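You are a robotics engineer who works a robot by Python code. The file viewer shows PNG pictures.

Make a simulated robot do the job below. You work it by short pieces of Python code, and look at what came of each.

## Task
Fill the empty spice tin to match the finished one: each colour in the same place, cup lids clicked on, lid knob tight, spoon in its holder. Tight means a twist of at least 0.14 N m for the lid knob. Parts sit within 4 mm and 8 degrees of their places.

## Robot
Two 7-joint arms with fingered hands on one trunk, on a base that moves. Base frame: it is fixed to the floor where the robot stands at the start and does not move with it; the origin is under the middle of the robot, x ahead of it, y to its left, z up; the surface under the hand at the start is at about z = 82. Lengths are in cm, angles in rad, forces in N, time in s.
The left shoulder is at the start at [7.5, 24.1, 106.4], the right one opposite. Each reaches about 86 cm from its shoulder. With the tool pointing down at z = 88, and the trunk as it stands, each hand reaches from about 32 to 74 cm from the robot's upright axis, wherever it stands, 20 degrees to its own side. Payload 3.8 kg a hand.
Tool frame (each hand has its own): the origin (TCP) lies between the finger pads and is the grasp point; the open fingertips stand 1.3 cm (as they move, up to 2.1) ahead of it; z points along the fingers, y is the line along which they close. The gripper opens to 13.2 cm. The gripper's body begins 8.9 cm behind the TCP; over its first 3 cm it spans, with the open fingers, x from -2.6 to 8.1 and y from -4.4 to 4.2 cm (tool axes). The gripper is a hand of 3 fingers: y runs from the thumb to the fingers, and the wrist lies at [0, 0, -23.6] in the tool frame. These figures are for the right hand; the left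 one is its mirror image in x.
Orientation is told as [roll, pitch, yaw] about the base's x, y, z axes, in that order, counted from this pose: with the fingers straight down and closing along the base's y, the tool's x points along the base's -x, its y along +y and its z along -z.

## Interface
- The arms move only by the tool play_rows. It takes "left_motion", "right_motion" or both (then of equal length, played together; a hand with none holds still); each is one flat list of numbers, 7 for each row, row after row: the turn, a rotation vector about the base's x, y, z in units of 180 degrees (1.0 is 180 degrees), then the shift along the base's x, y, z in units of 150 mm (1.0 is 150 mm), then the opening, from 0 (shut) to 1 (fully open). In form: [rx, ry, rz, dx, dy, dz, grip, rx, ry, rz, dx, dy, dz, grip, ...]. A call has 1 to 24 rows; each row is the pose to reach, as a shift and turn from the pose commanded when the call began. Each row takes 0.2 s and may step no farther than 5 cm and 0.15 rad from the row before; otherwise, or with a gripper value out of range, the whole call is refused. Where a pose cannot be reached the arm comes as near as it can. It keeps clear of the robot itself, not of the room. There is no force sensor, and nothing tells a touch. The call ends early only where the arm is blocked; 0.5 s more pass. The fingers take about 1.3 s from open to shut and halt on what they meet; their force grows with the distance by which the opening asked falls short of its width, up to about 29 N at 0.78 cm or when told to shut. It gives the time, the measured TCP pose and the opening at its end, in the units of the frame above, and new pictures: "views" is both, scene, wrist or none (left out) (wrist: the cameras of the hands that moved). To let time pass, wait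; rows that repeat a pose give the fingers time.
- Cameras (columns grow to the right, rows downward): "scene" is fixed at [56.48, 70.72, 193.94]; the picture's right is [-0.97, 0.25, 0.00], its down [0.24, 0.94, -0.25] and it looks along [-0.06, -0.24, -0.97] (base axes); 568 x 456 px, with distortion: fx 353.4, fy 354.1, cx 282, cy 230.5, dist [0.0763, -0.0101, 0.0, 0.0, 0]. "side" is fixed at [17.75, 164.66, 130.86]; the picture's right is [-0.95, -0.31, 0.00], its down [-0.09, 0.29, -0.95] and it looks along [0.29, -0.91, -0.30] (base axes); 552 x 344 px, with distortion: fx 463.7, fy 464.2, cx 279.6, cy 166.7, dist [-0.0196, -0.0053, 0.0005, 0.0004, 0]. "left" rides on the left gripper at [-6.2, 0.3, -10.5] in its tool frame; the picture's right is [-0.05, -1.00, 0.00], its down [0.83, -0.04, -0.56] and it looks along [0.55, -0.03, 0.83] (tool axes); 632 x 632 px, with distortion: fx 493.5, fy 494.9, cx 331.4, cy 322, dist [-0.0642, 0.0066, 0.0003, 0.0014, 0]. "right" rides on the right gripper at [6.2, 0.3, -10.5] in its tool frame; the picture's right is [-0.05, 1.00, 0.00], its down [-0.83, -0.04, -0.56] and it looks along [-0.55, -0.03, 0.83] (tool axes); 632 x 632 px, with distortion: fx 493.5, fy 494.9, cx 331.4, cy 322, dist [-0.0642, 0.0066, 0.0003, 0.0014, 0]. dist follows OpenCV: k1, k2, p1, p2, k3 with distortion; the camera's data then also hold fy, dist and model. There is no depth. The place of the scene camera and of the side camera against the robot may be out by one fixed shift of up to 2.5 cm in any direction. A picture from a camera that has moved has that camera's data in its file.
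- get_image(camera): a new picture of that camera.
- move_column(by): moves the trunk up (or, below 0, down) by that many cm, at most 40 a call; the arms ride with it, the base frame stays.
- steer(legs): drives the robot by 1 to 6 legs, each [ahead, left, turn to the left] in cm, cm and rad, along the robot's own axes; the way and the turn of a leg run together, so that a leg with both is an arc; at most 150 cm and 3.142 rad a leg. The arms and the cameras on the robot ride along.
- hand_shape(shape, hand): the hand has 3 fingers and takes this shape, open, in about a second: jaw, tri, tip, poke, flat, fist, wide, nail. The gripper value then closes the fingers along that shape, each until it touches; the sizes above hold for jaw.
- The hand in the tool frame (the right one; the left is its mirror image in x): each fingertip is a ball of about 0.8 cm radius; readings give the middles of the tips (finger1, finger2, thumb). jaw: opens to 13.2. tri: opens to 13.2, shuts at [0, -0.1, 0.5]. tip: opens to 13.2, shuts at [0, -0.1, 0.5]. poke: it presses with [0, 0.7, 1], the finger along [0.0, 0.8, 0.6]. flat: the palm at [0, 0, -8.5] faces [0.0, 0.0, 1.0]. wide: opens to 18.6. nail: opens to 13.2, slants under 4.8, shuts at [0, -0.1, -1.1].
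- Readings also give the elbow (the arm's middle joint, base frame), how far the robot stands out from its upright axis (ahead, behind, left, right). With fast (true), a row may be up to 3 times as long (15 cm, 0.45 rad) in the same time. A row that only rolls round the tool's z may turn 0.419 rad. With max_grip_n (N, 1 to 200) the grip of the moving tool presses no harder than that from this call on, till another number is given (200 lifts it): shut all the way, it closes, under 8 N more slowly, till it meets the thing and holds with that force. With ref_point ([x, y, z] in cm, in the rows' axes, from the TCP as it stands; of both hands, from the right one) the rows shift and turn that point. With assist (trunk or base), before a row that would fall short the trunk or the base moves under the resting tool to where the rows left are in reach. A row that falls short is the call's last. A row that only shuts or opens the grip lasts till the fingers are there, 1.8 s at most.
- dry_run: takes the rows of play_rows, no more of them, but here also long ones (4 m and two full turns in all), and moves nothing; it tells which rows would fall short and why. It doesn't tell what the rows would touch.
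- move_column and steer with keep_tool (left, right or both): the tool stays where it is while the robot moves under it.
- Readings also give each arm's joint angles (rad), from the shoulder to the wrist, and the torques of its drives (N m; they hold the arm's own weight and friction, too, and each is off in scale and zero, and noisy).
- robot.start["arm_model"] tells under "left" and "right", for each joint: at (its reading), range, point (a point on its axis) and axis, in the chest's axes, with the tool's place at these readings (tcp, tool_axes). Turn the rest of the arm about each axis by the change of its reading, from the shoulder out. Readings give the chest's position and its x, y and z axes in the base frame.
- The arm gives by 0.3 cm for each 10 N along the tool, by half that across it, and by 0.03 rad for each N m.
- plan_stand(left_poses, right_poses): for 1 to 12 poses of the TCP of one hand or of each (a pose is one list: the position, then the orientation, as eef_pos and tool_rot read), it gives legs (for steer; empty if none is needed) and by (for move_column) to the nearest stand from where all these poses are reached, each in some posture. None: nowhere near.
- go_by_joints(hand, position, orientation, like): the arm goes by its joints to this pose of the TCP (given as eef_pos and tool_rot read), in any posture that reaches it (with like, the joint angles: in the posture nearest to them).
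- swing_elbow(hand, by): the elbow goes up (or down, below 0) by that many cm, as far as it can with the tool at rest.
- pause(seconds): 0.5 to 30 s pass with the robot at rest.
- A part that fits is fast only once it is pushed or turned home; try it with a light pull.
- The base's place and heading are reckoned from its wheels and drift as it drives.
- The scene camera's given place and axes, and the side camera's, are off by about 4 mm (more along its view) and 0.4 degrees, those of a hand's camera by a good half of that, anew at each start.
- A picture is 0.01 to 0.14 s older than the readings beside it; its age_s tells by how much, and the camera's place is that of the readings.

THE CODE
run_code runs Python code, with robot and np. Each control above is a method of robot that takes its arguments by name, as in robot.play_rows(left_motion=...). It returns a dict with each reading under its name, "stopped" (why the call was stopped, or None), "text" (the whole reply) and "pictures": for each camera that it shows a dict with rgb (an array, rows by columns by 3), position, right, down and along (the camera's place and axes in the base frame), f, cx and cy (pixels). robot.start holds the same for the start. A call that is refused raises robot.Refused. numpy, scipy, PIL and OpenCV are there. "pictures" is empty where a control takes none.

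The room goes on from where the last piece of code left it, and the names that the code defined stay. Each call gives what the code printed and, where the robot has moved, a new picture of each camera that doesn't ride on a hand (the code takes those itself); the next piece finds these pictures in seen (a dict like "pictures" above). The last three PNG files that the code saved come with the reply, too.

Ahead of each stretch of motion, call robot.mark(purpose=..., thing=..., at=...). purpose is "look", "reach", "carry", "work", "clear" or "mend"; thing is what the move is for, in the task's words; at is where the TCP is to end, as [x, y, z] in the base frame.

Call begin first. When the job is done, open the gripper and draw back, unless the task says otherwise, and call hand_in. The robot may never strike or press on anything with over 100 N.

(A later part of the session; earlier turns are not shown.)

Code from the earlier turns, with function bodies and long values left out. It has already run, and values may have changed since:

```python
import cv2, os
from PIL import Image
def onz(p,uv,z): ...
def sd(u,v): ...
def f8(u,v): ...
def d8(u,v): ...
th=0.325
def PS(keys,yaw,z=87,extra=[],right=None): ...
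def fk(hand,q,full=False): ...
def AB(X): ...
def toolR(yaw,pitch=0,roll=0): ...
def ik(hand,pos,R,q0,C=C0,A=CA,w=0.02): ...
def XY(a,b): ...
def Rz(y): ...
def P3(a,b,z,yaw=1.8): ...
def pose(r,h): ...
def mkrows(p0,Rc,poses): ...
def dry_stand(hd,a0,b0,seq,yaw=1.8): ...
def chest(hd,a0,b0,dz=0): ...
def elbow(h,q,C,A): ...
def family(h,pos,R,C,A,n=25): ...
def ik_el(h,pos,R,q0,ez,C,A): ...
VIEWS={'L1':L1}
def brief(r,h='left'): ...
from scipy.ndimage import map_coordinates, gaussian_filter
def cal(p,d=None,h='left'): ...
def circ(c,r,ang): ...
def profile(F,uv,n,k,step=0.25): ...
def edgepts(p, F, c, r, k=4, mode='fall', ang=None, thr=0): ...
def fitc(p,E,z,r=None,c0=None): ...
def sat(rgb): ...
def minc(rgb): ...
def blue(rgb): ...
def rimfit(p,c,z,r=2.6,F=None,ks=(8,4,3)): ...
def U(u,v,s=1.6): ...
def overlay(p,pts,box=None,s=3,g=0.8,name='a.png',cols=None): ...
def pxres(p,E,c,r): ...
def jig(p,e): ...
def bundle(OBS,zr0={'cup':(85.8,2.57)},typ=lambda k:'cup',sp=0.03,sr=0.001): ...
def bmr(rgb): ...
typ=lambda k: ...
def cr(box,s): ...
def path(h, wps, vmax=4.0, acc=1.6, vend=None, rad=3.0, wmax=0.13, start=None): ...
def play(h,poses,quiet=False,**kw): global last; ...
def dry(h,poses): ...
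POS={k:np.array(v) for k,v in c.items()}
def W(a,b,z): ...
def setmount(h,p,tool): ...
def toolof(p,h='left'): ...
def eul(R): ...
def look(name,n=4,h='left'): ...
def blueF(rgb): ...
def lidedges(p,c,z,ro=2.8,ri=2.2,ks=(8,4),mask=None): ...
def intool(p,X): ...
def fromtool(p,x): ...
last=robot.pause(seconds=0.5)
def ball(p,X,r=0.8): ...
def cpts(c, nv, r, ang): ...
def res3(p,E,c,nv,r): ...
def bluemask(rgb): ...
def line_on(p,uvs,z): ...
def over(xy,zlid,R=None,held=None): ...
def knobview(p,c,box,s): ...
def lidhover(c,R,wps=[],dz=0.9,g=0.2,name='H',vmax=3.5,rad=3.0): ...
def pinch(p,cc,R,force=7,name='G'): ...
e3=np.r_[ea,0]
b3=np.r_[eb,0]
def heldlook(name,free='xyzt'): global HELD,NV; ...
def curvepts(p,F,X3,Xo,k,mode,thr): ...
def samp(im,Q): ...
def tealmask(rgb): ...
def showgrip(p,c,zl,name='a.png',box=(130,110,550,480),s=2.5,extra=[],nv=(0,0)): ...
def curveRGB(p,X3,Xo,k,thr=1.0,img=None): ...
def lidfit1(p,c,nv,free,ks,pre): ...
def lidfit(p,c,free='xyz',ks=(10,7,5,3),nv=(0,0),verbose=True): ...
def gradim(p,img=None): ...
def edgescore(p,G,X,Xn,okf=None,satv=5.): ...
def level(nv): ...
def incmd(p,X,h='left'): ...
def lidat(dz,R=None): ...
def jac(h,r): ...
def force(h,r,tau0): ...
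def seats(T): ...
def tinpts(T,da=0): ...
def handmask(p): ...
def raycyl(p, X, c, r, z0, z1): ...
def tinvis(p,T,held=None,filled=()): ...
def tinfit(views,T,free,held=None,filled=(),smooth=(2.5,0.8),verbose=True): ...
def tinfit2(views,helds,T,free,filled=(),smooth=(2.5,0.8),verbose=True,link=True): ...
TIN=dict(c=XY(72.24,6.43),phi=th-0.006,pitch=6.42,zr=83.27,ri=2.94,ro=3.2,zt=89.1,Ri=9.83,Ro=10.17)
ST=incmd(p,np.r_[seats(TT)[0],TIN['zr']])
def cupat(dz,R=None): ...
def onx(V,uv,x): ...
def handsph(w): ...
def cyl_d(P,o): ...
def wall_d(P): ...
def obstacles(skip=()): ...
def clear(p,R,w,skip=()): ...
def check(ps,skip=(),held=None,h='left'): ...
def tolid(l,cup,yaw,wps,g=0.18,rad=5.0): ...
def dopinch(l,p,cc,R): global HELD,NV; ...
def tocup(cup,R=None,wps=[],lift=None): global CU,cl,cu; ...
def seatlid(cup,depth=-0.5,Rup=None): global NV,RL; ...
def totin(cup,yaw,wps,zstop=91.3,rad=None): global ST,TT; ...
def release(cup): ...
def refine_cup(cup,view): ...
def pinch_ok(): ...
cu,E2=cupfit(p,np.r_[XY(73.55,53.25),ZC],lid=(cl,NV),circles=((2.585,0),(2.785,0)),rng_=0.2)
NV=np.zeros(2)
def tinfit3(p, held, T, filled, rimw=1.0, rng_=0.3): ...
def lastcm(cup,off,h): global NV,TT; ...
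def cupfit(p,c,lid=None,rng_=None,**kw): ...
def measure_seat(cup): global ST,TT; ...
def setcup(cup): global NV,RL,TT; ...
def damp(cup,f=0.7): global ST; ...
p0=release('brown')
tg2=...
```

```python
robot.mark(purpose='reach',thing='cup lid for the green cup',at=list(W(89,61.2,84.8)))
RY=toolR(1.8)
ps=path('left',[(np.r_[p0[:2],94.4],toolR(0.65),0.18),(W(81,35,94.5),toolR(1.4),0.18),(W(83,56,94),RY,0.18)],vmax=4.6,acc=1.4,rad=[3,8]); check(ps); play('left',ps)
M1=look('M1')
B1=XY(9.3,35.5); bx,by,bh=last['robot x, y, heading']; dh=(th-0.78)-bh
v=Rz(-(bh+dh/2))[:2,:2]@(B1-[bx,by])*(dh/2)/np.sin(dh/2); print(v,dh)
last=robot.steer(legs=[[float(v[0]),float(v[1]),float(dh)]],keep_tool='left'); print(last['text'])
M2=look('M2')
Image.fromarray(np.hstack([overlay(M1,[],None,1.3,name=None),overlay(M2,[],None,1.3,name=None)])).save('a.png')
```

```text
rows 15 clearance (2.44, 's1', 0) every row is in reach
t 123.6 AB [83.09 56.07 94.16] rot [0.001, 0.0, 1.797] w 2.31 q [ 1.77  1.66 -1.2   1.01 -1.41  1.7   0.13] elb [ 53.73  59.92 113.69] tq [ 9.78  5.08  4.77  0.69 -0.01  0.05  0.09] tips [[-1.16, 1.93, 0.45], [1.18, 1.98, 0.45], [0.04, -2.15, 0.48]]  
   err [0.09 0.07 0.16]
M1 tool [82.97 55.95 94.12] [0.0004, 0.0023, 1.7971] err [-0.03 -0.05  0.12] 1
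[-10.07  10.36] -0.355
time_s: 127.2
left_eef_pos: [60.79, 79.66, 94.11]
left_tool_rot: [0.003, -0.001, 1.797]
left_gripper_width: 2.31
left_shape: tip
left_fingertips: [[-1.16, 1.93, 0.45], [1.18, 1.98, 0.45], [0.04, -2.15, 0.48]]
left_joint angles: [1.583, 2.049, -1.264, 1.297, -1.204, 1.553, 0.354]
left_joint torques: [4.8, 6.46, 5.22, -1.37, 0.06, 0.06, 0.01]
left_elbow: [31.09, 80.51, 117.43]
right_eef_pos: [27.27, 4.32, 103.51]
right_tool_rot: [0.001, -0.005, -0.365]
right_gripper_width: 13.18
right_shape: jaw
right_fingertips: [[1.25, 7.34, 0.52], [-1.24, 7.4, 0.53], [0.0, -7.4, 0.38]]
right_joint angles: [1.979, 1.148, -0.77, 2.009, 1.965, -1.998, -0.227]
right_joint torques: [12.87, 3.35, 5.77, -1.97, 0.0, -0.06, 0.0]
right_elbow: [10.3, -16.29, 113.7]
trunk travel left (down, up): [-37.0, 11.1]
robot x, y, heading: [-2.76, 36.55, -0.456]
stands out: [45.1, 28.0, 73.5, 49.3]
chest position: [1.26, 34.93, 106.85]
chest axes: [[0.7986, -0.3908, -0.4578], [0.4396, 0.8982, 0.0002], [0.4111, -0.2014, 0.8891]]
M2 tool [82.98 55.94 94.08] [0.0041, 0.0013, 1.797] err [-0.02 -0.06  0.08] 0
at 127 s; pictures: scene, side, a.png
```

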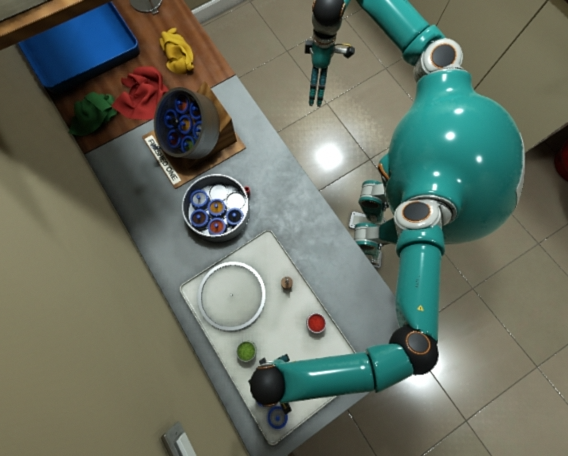

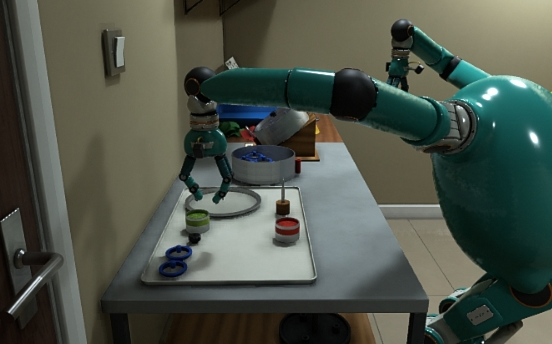

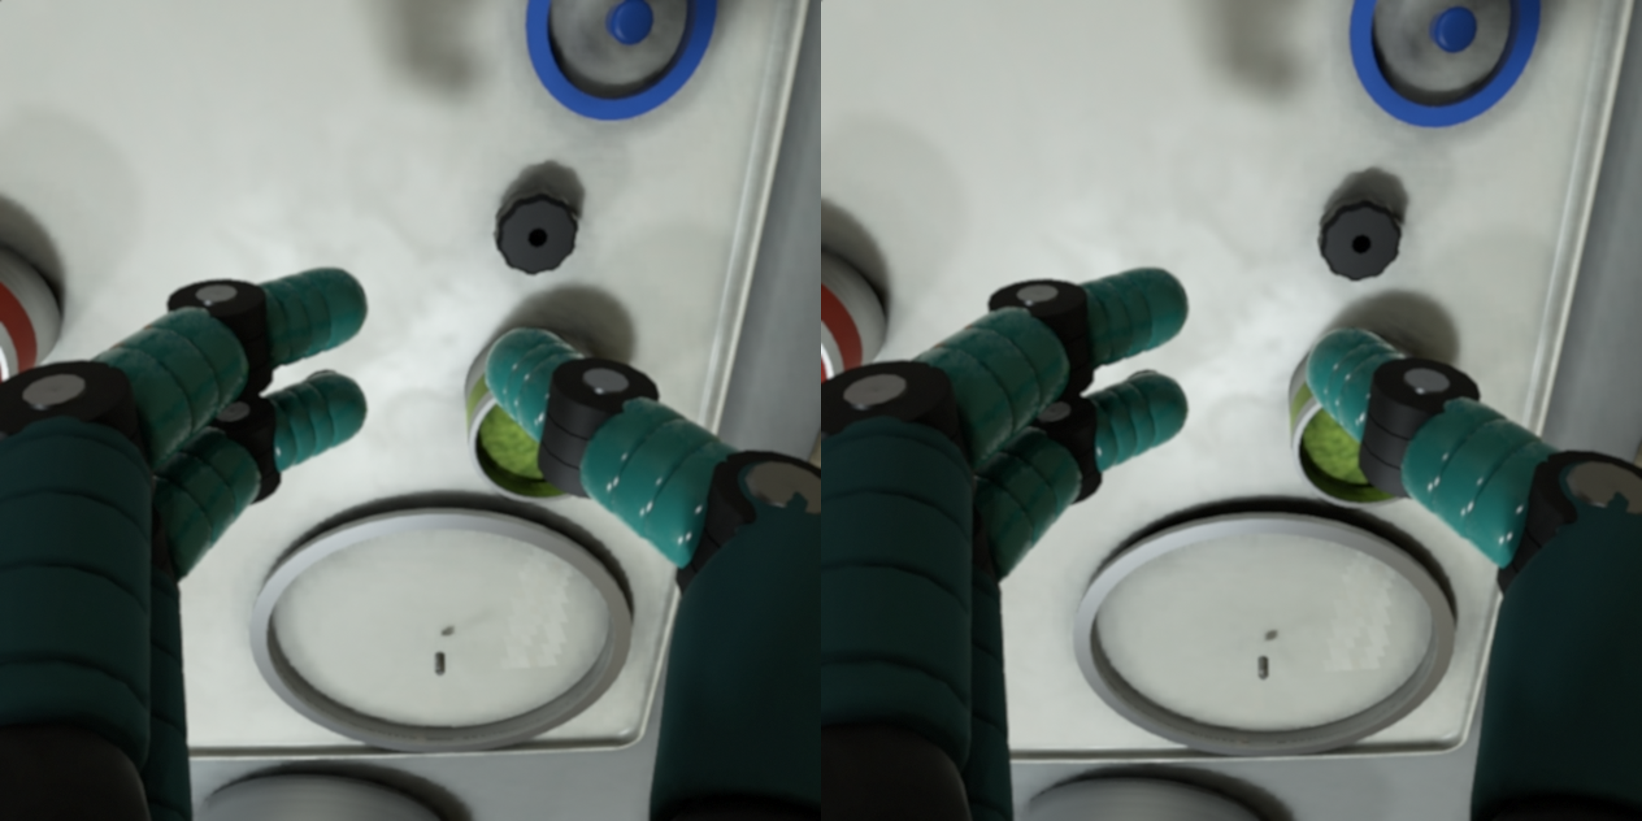

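```python
def refine_pt(V1,V2,uv,half=25):
    a=V1['rgb'].mean(2).astype(np.float32); b=V2['rgb'].mean(2).astype(np.float32); u,v=[int(round(x)) for x in uv]
    t=a[v-half:v+half,u-half:u+half]; s=b[max(v-half-12,0):v+half+12,u-half-12:u+half+12]; r=cv2.matchTemplate(s,t,cv2.TM_CCOEFF_NORMED); j,i=np.unravel_index(r.argmax(),r.shape)
    di=0.5*(r[j,i-1]-r[j,i+1])/(r[j,i-1]-2*r[j,i]+r[j,i+1]); dj=0.5*(r[j-1,i]-r[j+1,i])/(r[j-1,i]-2*r[j,i]+r[j+1,i])
    return np.array([u,v],float),np.array([u+i+di-12,v+j+dj-12])
D=[]
for uv,z in [((478,55),83),((413,182),84),((338,508),83.8),((200,482),83.4),((470,492),83.4)]:
    u1,u2=refine_pt(M1,M2,uv,18); X1=onz(cal(M1),u1,z); X2=onz(cal(M2),u2,z); D.append((X1,X2)); print(AB(X1),AB(X2-X1))
DR=np.mean([(b-a)[:2] for a,b in D],0)
for k in POS: POS[k]=POS[k]+DR
TIN['c']=XY(72.14,6.5)+DR
POS['knob']=onz(cal(M2),U(1361-821,243,1.3),84.2)[:2]; print('knob',AB(np.r_[POS['knob'],0]))
p,cc,R=tolid('l1','green',1.7,[],rad=[3])
```

```text
[89.11 59.98 83.  ] [ 0.07 -0.18  0.  ]
[86.59 55.26 84.  ] [ 0.06 -0.19  0.  ]
[82.55 32.67 83.8 ] [ 0.09 -0.25  0.  ]
[73.35 35.29 83.4 ] [ 0.04 -0.27  0.  ]
[91.63 33.42 83.4 ] [ 0.09 -0.15  0.  ]
knob [86.63 55.15  0.  ]
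rows 6 clearance (2.66, 'l2', 5) every row is in reach
t 128.8 AB [88.99 61.07 85.89] rot [0.008, -0.001, 1.698] w 2.33 q [ 1.41  1.83 -1.36  0.85 -1.09  1.42 -0.06] elb [ 59.51  63.   112.9 ] tq [ 5.51  8.99  3.29 -2.69  0.15 -0.01 -0.02] tips [[-1.16, 1.93, 0.45], [1.18, 1.98, 0.45], [0.04, -2.15, 0.48]]  
   err [0.07 0.14 0.21]
l1h tool [88.92 60.99 85.76] [0.0077, -0.0022, 1.697] err [0.   0.05 0.08] 0
lid [88.97 61.11 82.87] tilt [0.0, 0.0] in tool [-0.12 -0.04  2.9 ] inl 200 score 260 med 0.0052
at 129 s; pictures: scene, side, a.png
```

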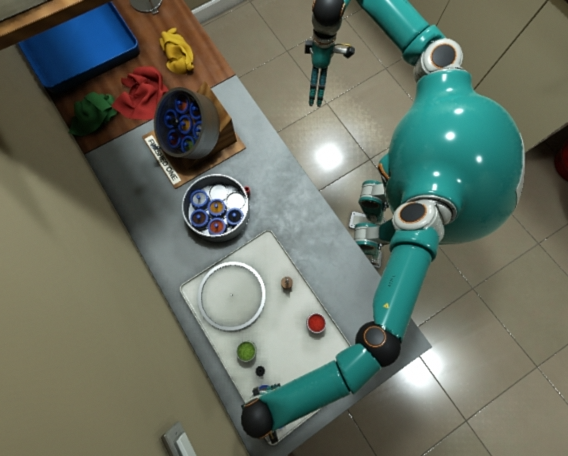

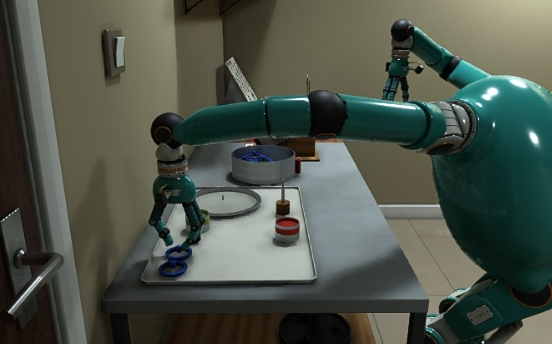

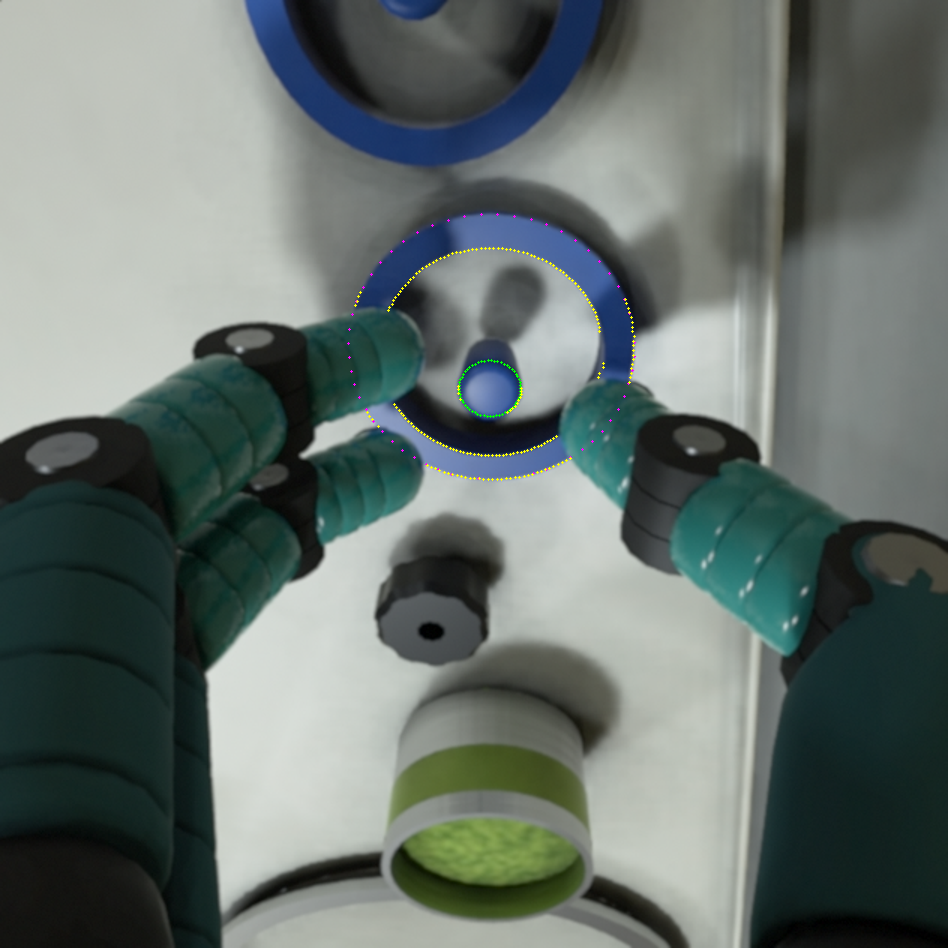

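```python
refine_cup('green','l1h')
KN=np.array([-0.37,-0.08,1.91])
p,c=dopinch('l1',p,cc,R); pinch_ok(); os.replace('a.png','b.png')
tocup('green',R=toolR(1.5))
```

```text
cup [86.95 48.12 86.01] in tool [13.   -0.6  -0.28] n 171 score 1.36
green cmd frame [86.98 48.07 85.95]
corr [-0.08 -0.23 -0.99]
t 130.9 AB [88.83 60.73 84.89] rot [0.008, -0.001, 1.698] w 0.33 q [ 1.39  1.83 -1.36  0.88 -1.08  1.39 -0.04] elb [ 59.64  62.4  112.8 ] tq [ 5.52  9.04  3.55 -2.18  0.11  0.03  0.03] tips [[-1.29, 1.14, 0.54], [1.19, 0.69, 0.59], [0.05, -1.27, 0.38]]  
   err [-0.01  0.03  0.2 ]
l1g tool [88.83 60.77 84.87] [0.009, -0.002, 1.6968] err [-0.01  0.07  0.17] 0
lid [88.94 61.22 82.9 ] tilt [0.001, 0.013] in tool [-0.46 -0.04  1.96] inl 144 score 253 med 0.0084
rows 10 clearance (np.float64(1.02), 'held-l2', 1) every row is in reach
t 133.4 AB [87.09 47.55 90.22] rot [0.007, 0.005, 1.497] w 0.1 q [ 1.57  1.78 -1.18  1.14 -1.31  1.56  0.15] elb [ 60.22  60.97 113.63] tq [ 8.03  7.48  5.16 -0.1   0.19  0.05  0.1 ] tips [[-1.24, 1.18, 0.51], [1.17, 0.37, 0.29], [0.01, -0.97, 0.39]]  
   err [ 0.32 -0.11  0.13]
greeno tool [86.93 47.65 90.1 ] [0.0084, 0.0057, 1.4963] err [ 0.16 -0.01  0.01] 1
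lid [87.01 48.06 88.12] tilt [-0.031, 0.058] in tool [-0.42  0.07  1.98] inl 84 score 196 med 0.008
cup [86.98 48.23 86.08] in tool [-0.58  0.14  4.02] n 46 score 2.19
cup in cmd frame [86.86 48.25 86.07] map [86.98 48.07 86.03] cup-lid [-0.03  0.18 -2.04]
at 133 s; pictures: scene, side, b.png, a.png
```

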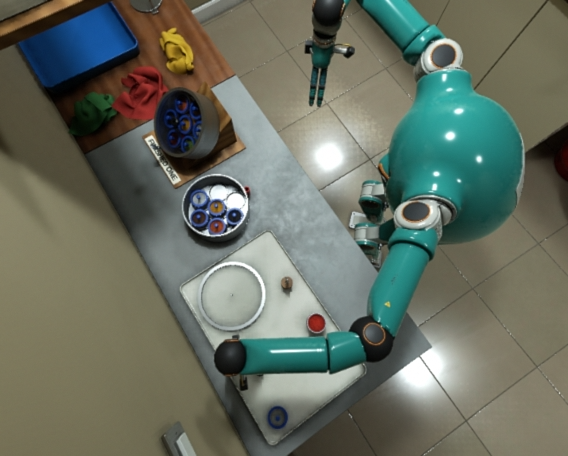

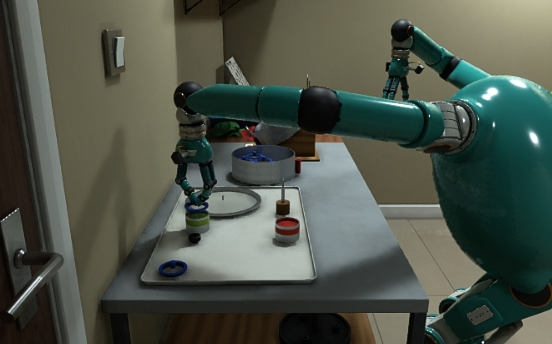

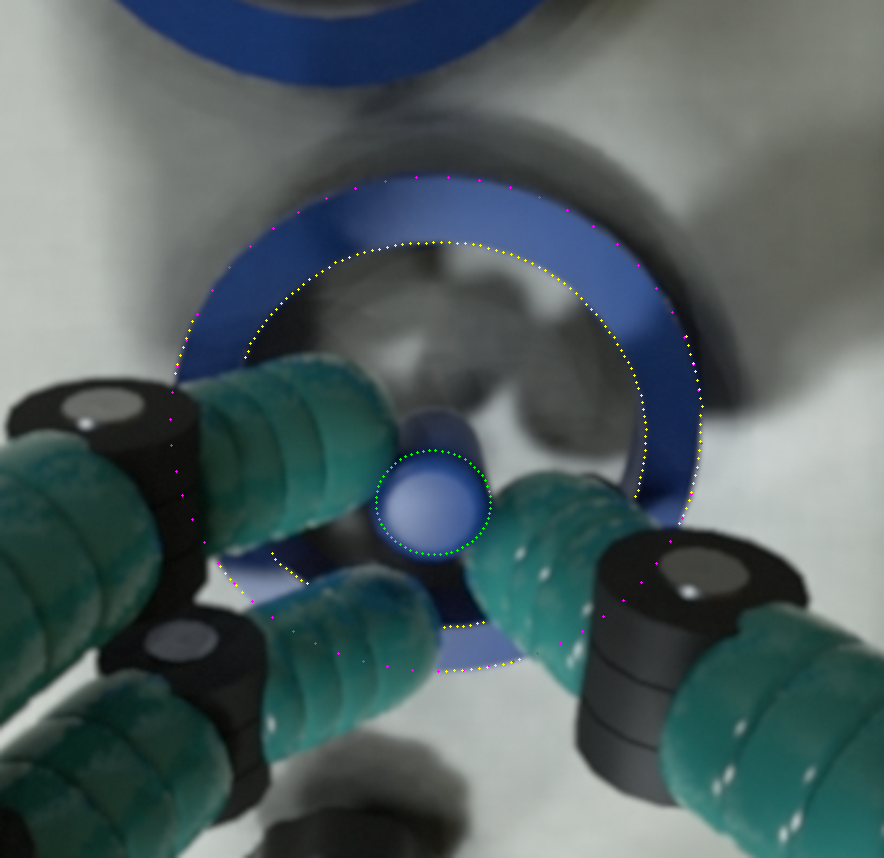

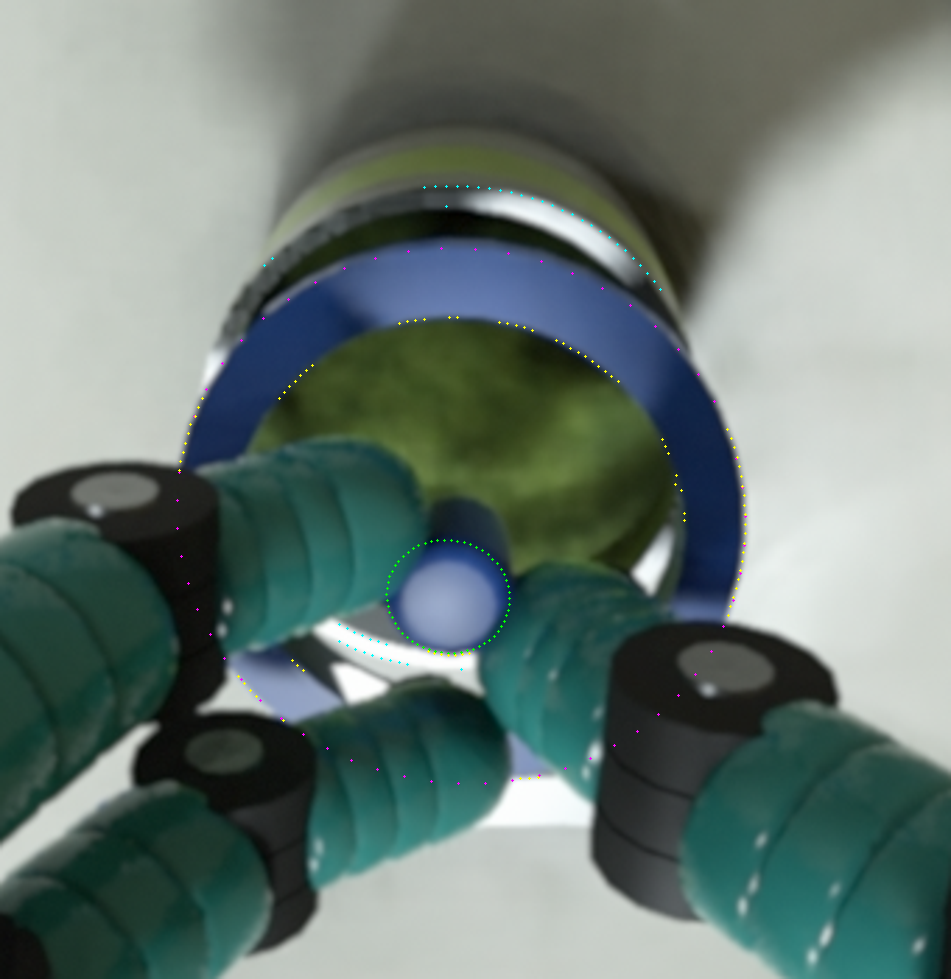

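```python
def tealmask(rgb):
    r,g,b=[gaussian_filter(rgb[...,j],1) for j in range(3)]; return ((g-r)/(g+r+8)>0.15)&(g>b*0.93)&(b>0.68*g)&(b>r)
p=cal(VIEWS['greeno']); cl,NV,E=lidfit(p,cl,'xyzt',nv=NV); HELD=intool(p,cl)
cu,E2=cupfit(p,cu,lid=(cl,NV),circles=((2.585,0),(2.785,0))); CU=incmd(p,cu); print(AB(CU),AB(cu-cl))
_=showgrip(p,cl,cl[2],extra=[E,E2],box=(190,80,470,360),s=3.4,nv=NV)
```

```text
lid [87.01 48.06 88.14] tilt [-0.032, 0.054] in tool [-0.43  0.07  1.96] inl 127 score 207 med 0.0085
cup [86.96 48.23 86.08] in tool [-0.58  0.16  4.02] n 102 score 2.09
[86.84 48.25 86.07] [-0.05  0.17 -2.06]
at 133 s; pictures: a.png
```

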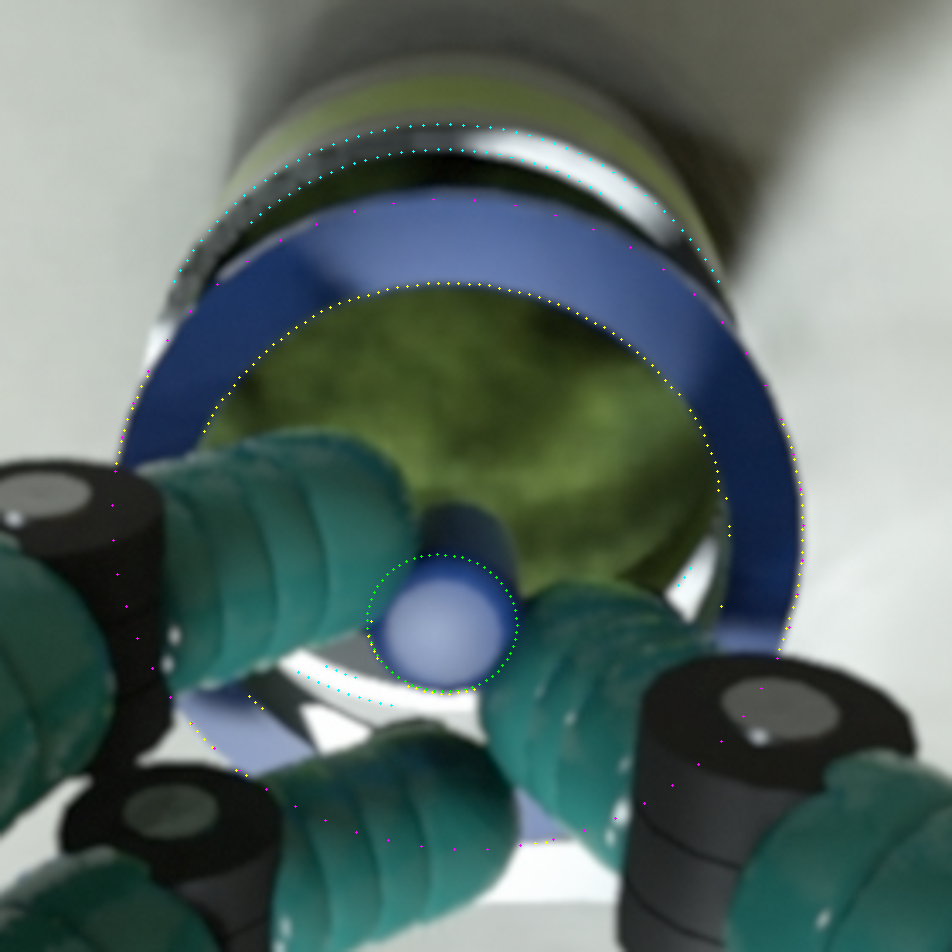

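```python
CU=CU+0.04*e3
seatlid('green',depth=-0.55)
```

```text
t 135.2 AB [86.92 47.6  88.28] rot [0.047, -0.038, 1.499] w 0.13 q [ 1.64  1.75 -1.3   1.12 -1.33  1.55  0.17] elb [ 60.99  59.85 112.94] tq [4.14 4.29 1.32 1.48 0.51 0.34 0.04] tips [[-1.24, 1.18, 0.51], [1.17, 0.37, 0.29], [0.01, -0.97, 0.39]]  
   err [ 0.08 -0.13  0.82]
greenp tool [86.92 47.73 88.2 ] [0.0477, -0.0387, 1.4985] err [0.08 0.   0.73] 2
lid [86.92 48.26 86.28] tilt [0.008, 0.005] in tool [-0.41  0.11  1.95] inl 115 score 194 med 0.0066
press F [ -2.07  -0.55 -12.15] lid over rim 0.24
t 136.2 AB [86.81 47.86 89.23] rot [0.032, -0.019, 1.497] w 0.05 q [ 1.65  1.77 -1.28  1.14 -1.31  1.56  0.16] elb [ 60.6   60.34 113.41] tq [ 8.91  6.41  5.45 -0.99  0.07  0.16  0.07] tips [[-1.24, 1.18, 0.51], [1.17, 0.37, 0.29], [0.01, -0.97, 0.39]]  
   err [-0.05  0.08  0.07]
greenu tool [86.78 47.69 89.28] [0.0335, -0.0156, 1.4968] err [-0.07 -0.09  0.12] 1
lid [86.83 48.16 87.26] tilt [0.005, 0.027] in tool [-0.42  0.07  2.03] inl 129 score 220 med 0.007
at 136 s; pictures: scene, side, a.png
```

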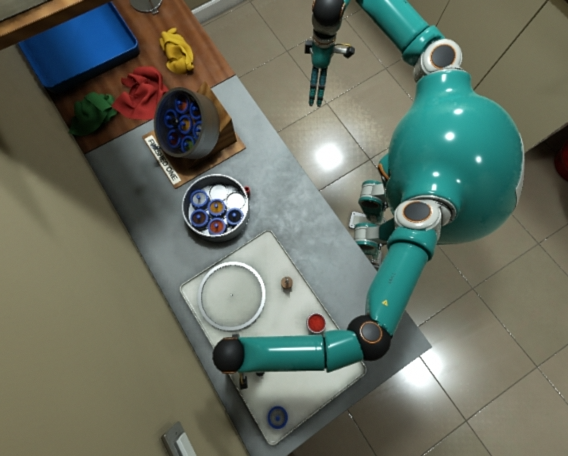

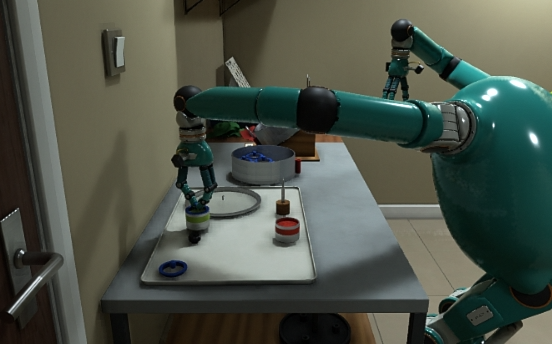

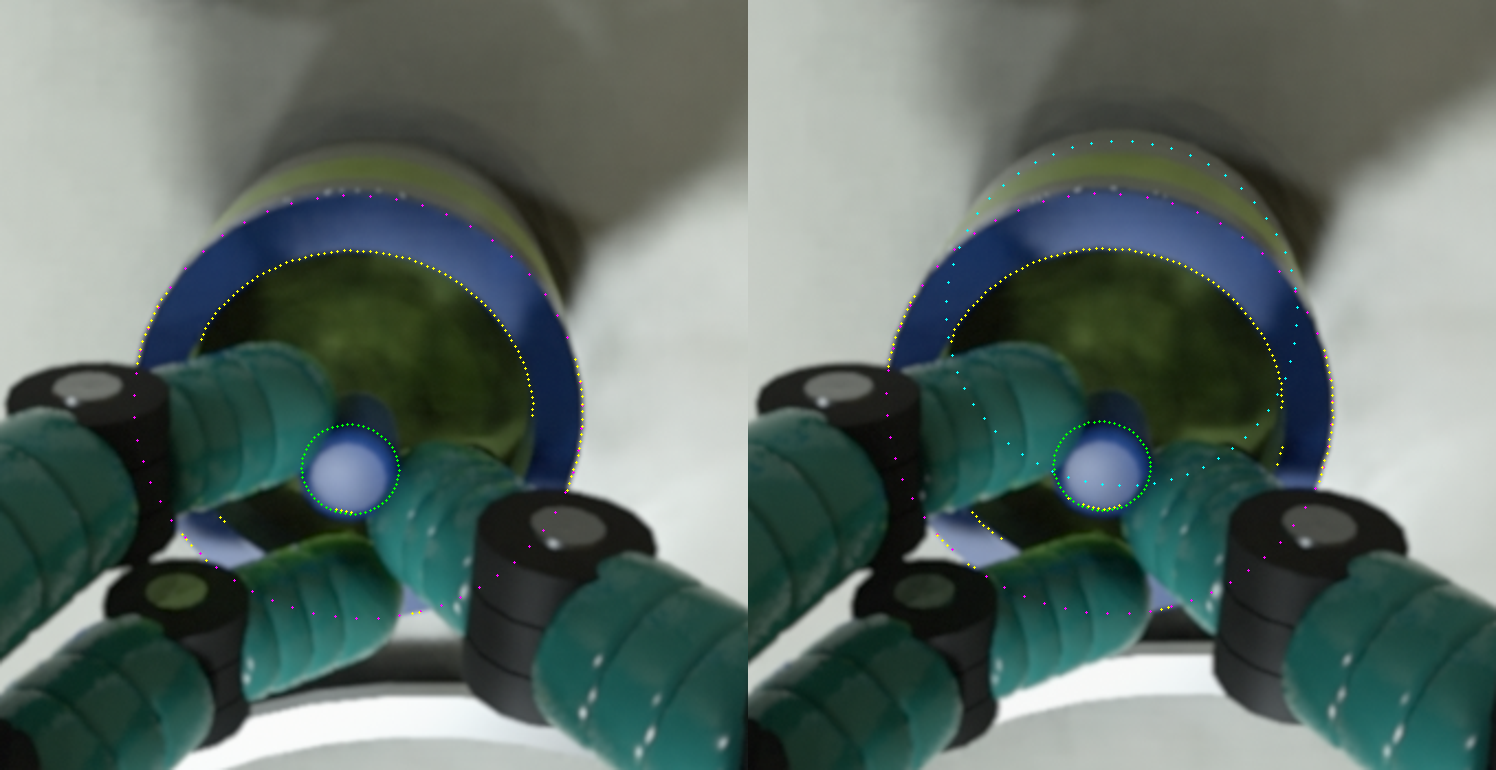

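```python
_t3=tinfit3
def tinfit3(p,held,T,filled,rimw=1.0,rng_=0.42): return _t3(p,held,T,filled,rimw,rng_)
totin('green',1.1,[(80,30,0,0.4)],zstop=91.3)
```

```text
rows 18 clearance (np.float64(0.6), 'held-tin', 16) every row is in reach
t 140.4 AB [68.62  0.33 93.24] rot [0.035, -0.044, 1.095] w 0.06 q [ 2.09  0.67 -1.21  0.72 -1.6   1.79  0.48] elb [ 57.57  26.2  111.94] tq [18.43  4.52  3.66  1.34  0.05  0.05 -0.03] tips [[-1.24, 1.18, 0.51], [1.17, 0.37, 0.29], [0.01, -0.97, 0.39]]  
   err [-0.09  0.04 -0.07]
greent tool [68.5   0.38 93.36] [0.0364, -0.0431, 1.094] err [-0.21  0.1   0.05] 1
lid [68.79  0.84 91.38] tilt [-0.001, 0.002] in tool [-0.44  0.05  2.  ] inl 139 score 203 med 0.0079
tin [71.91  6.41  0.06] score 2.08 n 266
seat in cmd frame [68.95  0.73 83.28] map [68.98  0.74] cup bottom - seat [ 0.11 -0.03  4.  ]
at 140 s; pictures: scene, side, a.png
```

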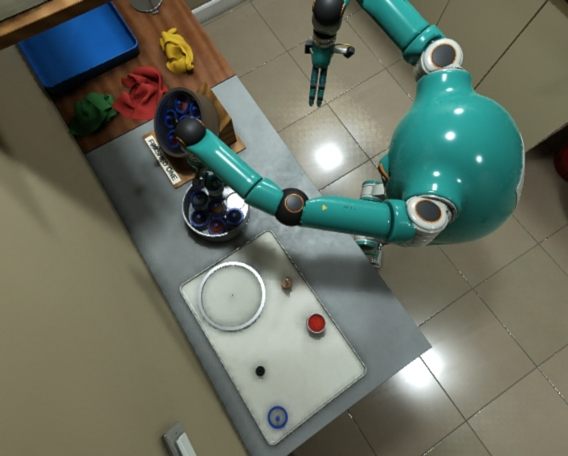

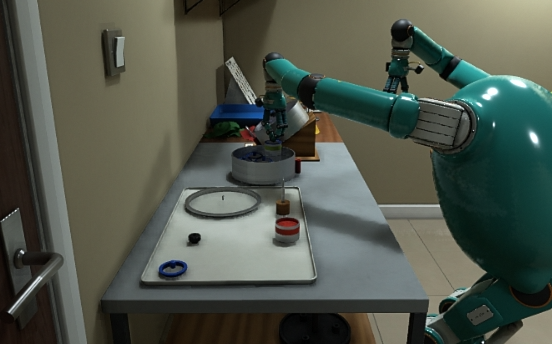

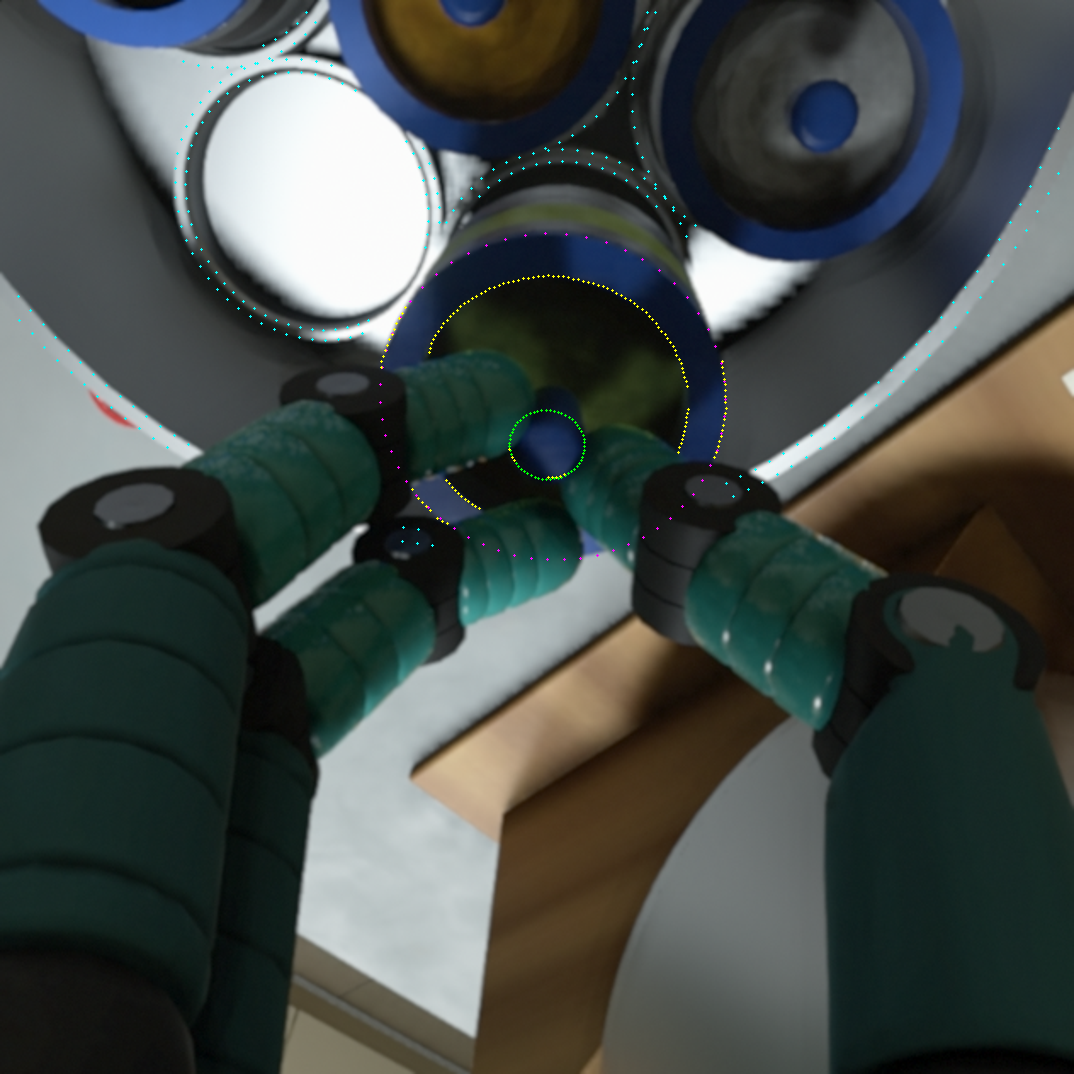

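```python
ST=ST-0.06*e3+0.03*b3
setcup('green')
```

```text
hand clearance (0.47, 'tin')
t 142.3 AB [68.63  0.37 88.41] rot [0.035, -0.044, 1.095] w 0.05 q [ 2.01  0.68 -1.22  0.78 -1.61  1.72  0.52] elb [ 58.19  27.27 109.43] tq [17.27  4.45  3.55  1.66 -0.01 -0.05  0.09] tips [[-1.24, 1.18, 0.51], [1.17, 0.37, 0.29], [0.01, -0.97, 0.39]]  
   err [0.04 0.05 0.15]
greens tool [68.5   0.44 88.56] [0.0377, -0.0414, 1.0933] err [-0.09  0.13  0.3 ] 0
lid [68.76  0.89 86.62] tilt [0.006, 0.024] in tool [-0.41  0.07  1.96] inl 132 score 192 med 0.0099
tin [71.9   6.41  0.14] score 1.79 n 203
F [ 0.36 -0.14 -1.85] lid - seat [0.08 0.03 3.21]
at 142 s; pictures: scene, side, a.png
```

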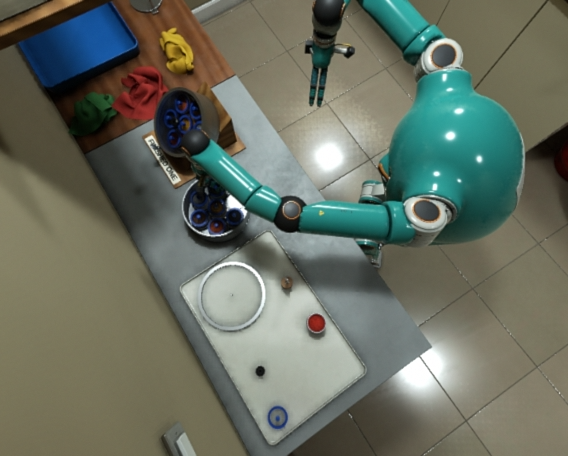

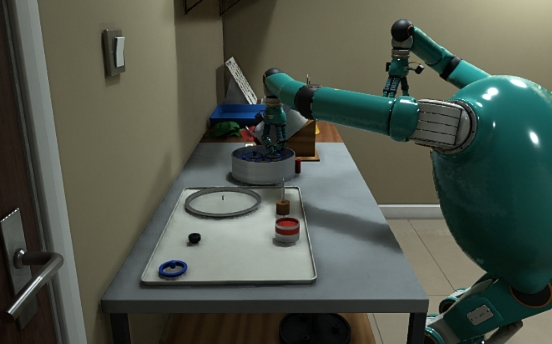

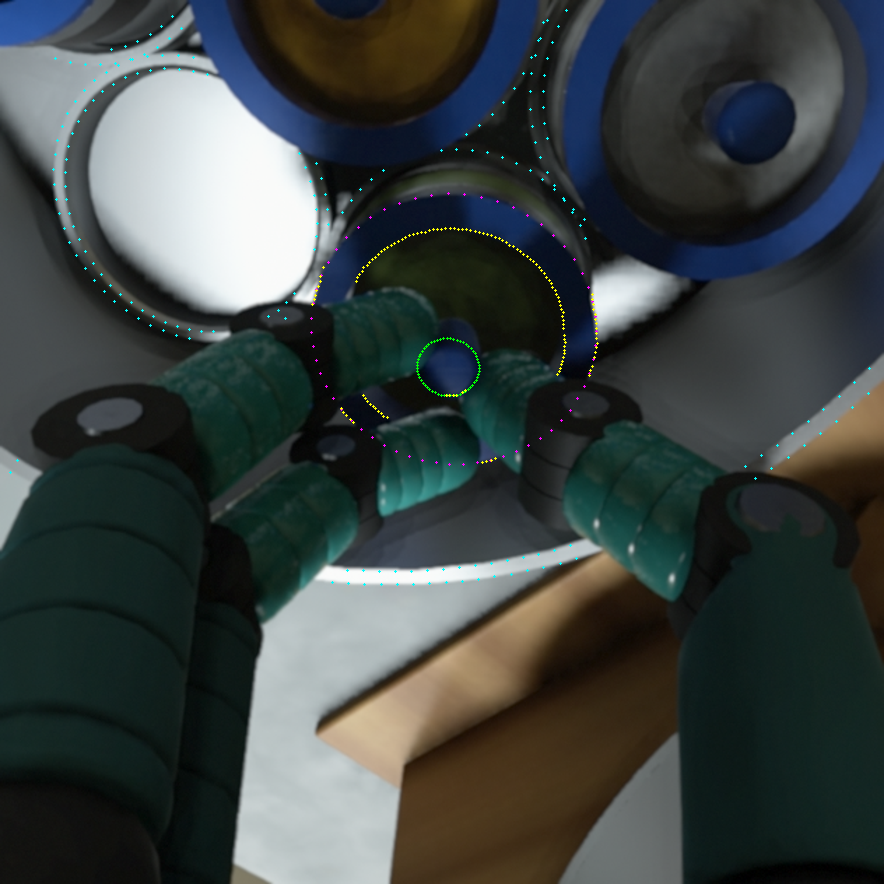

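```python
TIN['c']=XY(71.98,6.35)
print([(y,clear(np.r_[seats(TIN)[4],86.45]-toolR(y)@[-.35,.1,1.9],toolR(y),2.0)) for y in (-0.3,-0.15,0,0.15,0.3)])
p0=release('green')
POS['l2']=XY(89.0,67.6); KN=np.array([-0.35,-0.08,1.88])
p,cc,R=tolid('l2','red',1.6,[(np.r_[p0[:2],94.4],toolR(1.1),0.18),(W(81,36,94),toolR(1.4),0.18)],rad=[3,10,4])
```

```text
[(-0.3, (0.11, 'tin')), (-0.15, (0.36, 'tin')), (0, (0.65, 'tin')), (0.15, (0.65, 'tin')), (0.3, (0.27, 'tin'))]
after release w 1.82 [[-1.19, 1.98, 0.59], [1.17, 1.63, 0.49], [0.01, -1.89, 0.46]]
greenr tool [68.6   0.27 91.49] [0.0374, -0.0435, 1.0949] err [ 0.01 -0.04  0.03] 0
lid [68.88  0.7  86.37] tilt [-0.01, 0.003] in tool [-0.28 -0.09  5.13] inl 231 score 256 med 0.0084
rows 20 clearance (1.92, 'tin', 0) every row is in reach
t 147.8 AB [88.85 67.28 85.92] rot [0.004, 0.002, 1.596] w 2.21 q [ 1.24  1.82 -1.3   0.66 -0.99  1.44 -0.36] elb [ 59.49  62.76 112.04] tq [ 4.94 10.92  2.26 -2.55  0.09  0.03  0.11] tips [[-1.19, 1.98, 0.59], [1.2, 1.89, 0.5], [0.02, -2.11, 0.42]]  
   err [ 0.02 -0.01  0.23]
l2h tool [88.85 67.27 85.78] [0.0065, 0.0021, 1.5949] err [ 0.03 -0.01  0.09] 2
lid [88.93 67.64 82.85] tilt [0.0, 0.0] in tool [-0.38  0.02  2.93] inl 206 score 251 med 0.006
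at 148 s; pictures: scene, side, b.png, a.png
```

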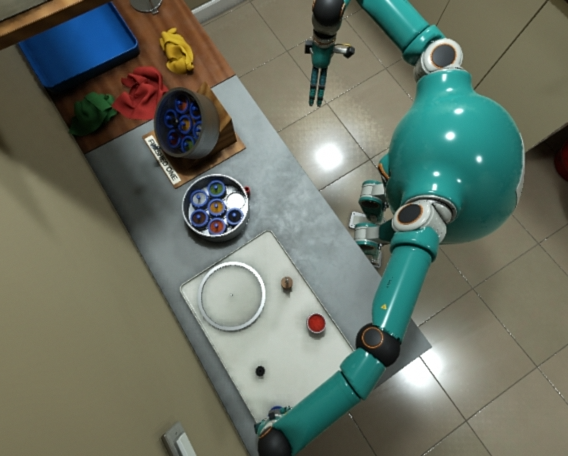

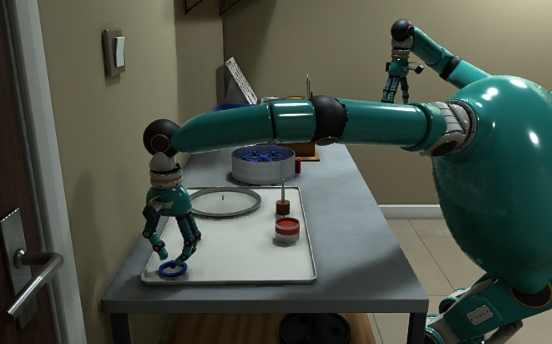

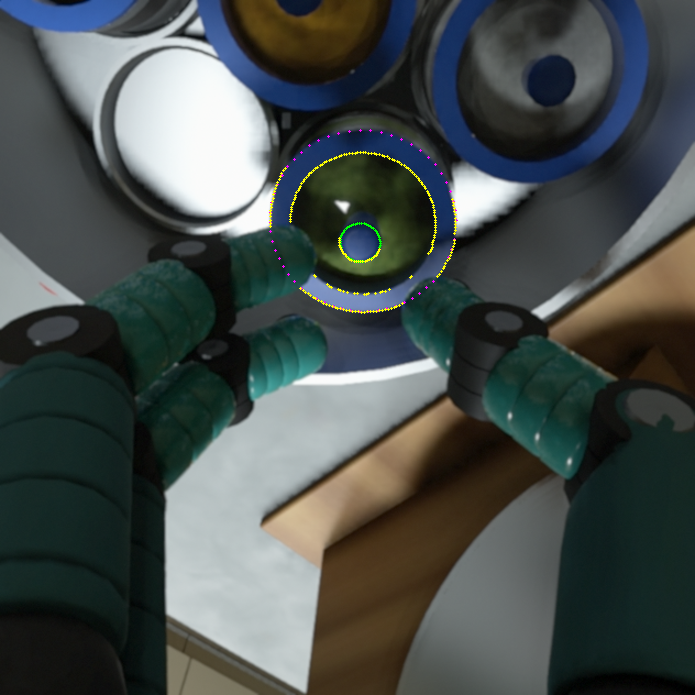

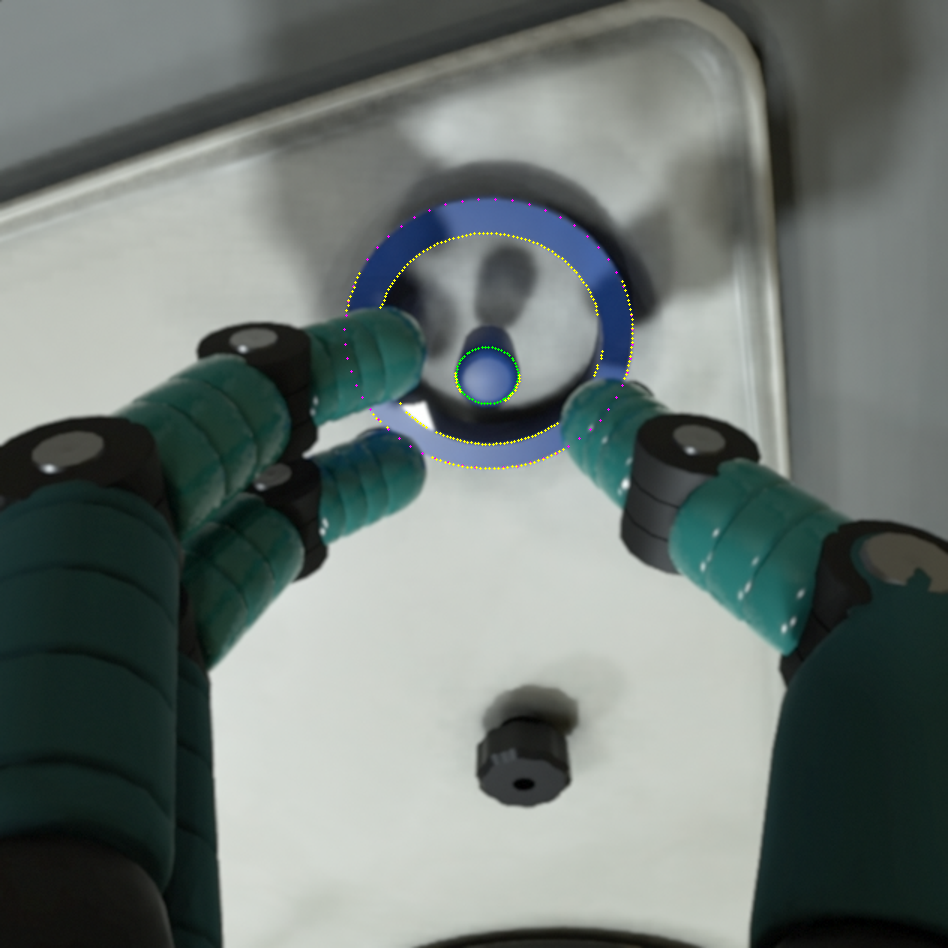

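```python
p,c=dopinch('l2',p,cc,R); pinch_ok(); os.replace('a.png','b.png')
tocup('red',R=toolR(1.0),lift=3.5)
```

```text
corr [-0.08  0.05 -1.05]
t 149.6 AB [88.88 67.26 84.87] rot [0.004, 0.0, 1.598] w 0.4 q [ 1.22  1.81 -1.31  0.67 -0.96  1.41 -0.36] elb [ 59.62  62.85 111.57] tq [ 5.24 10.74  2.29 -3.03  0.03  0.12  0.04] tips [[-1.15, 1.07, 0.53], [1.18, 0.86, 0.45], [0.05, -1.2, 0.41]]  
   err [ 0.14 -0.08  0.23]
l2g tool [88.7  67.19 84.79] [0.0042, 0.0001, 1.5935] err [-0.03 -0.15  0.15] 4
lid [88.79 67.5  82.92] tilt [0.002, -0.005] in tool [-0.33 -0.    1.87] inl 138 score 225 med 0.0077
rows 14 clearance (np.float64(1.41), 'held-red', 13) every row is in reach
t 152.9 AB [65.41 52.68 90.14] rot [0.002, -0.002, 0.995] w 0.32 q [ 1.31  2.49 -1.23  2.15 -1.08  1.13 -0.12] elb [ 43.91  69.77 125.48] tq [ 1.32  6.02  4.51 -2.6   0.17  0.12  0.09] tips [[-1.17, 1.09, 0.46], [1.21, 0.24, 0.27], [0.08, -1.0, 0.43]]  
   err [-0.01  0.    0.14]
redo tool [65.44 52.69 89.95] [0.0031, -0.0029, 0.9971] err [ 0.01  0.01 -0.05] 0
lid [65.61 52.95 88.13] tilt [-0.027, 0.031] in tool [-0.3   0.09  1.82] inl 128 score 201 med 0.0095
cup [65.7  52.94 86.01] in tool [-0.35  0.03  3.95] n 94 score 2.07
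cup in cmd frame [65.68 52.92 86.06] map [65.68 52.89 86.03] cup-lid [ 0.08 -0.01 -2.12]
at 153 s; pictures: scene, side, b.png, a.png
```

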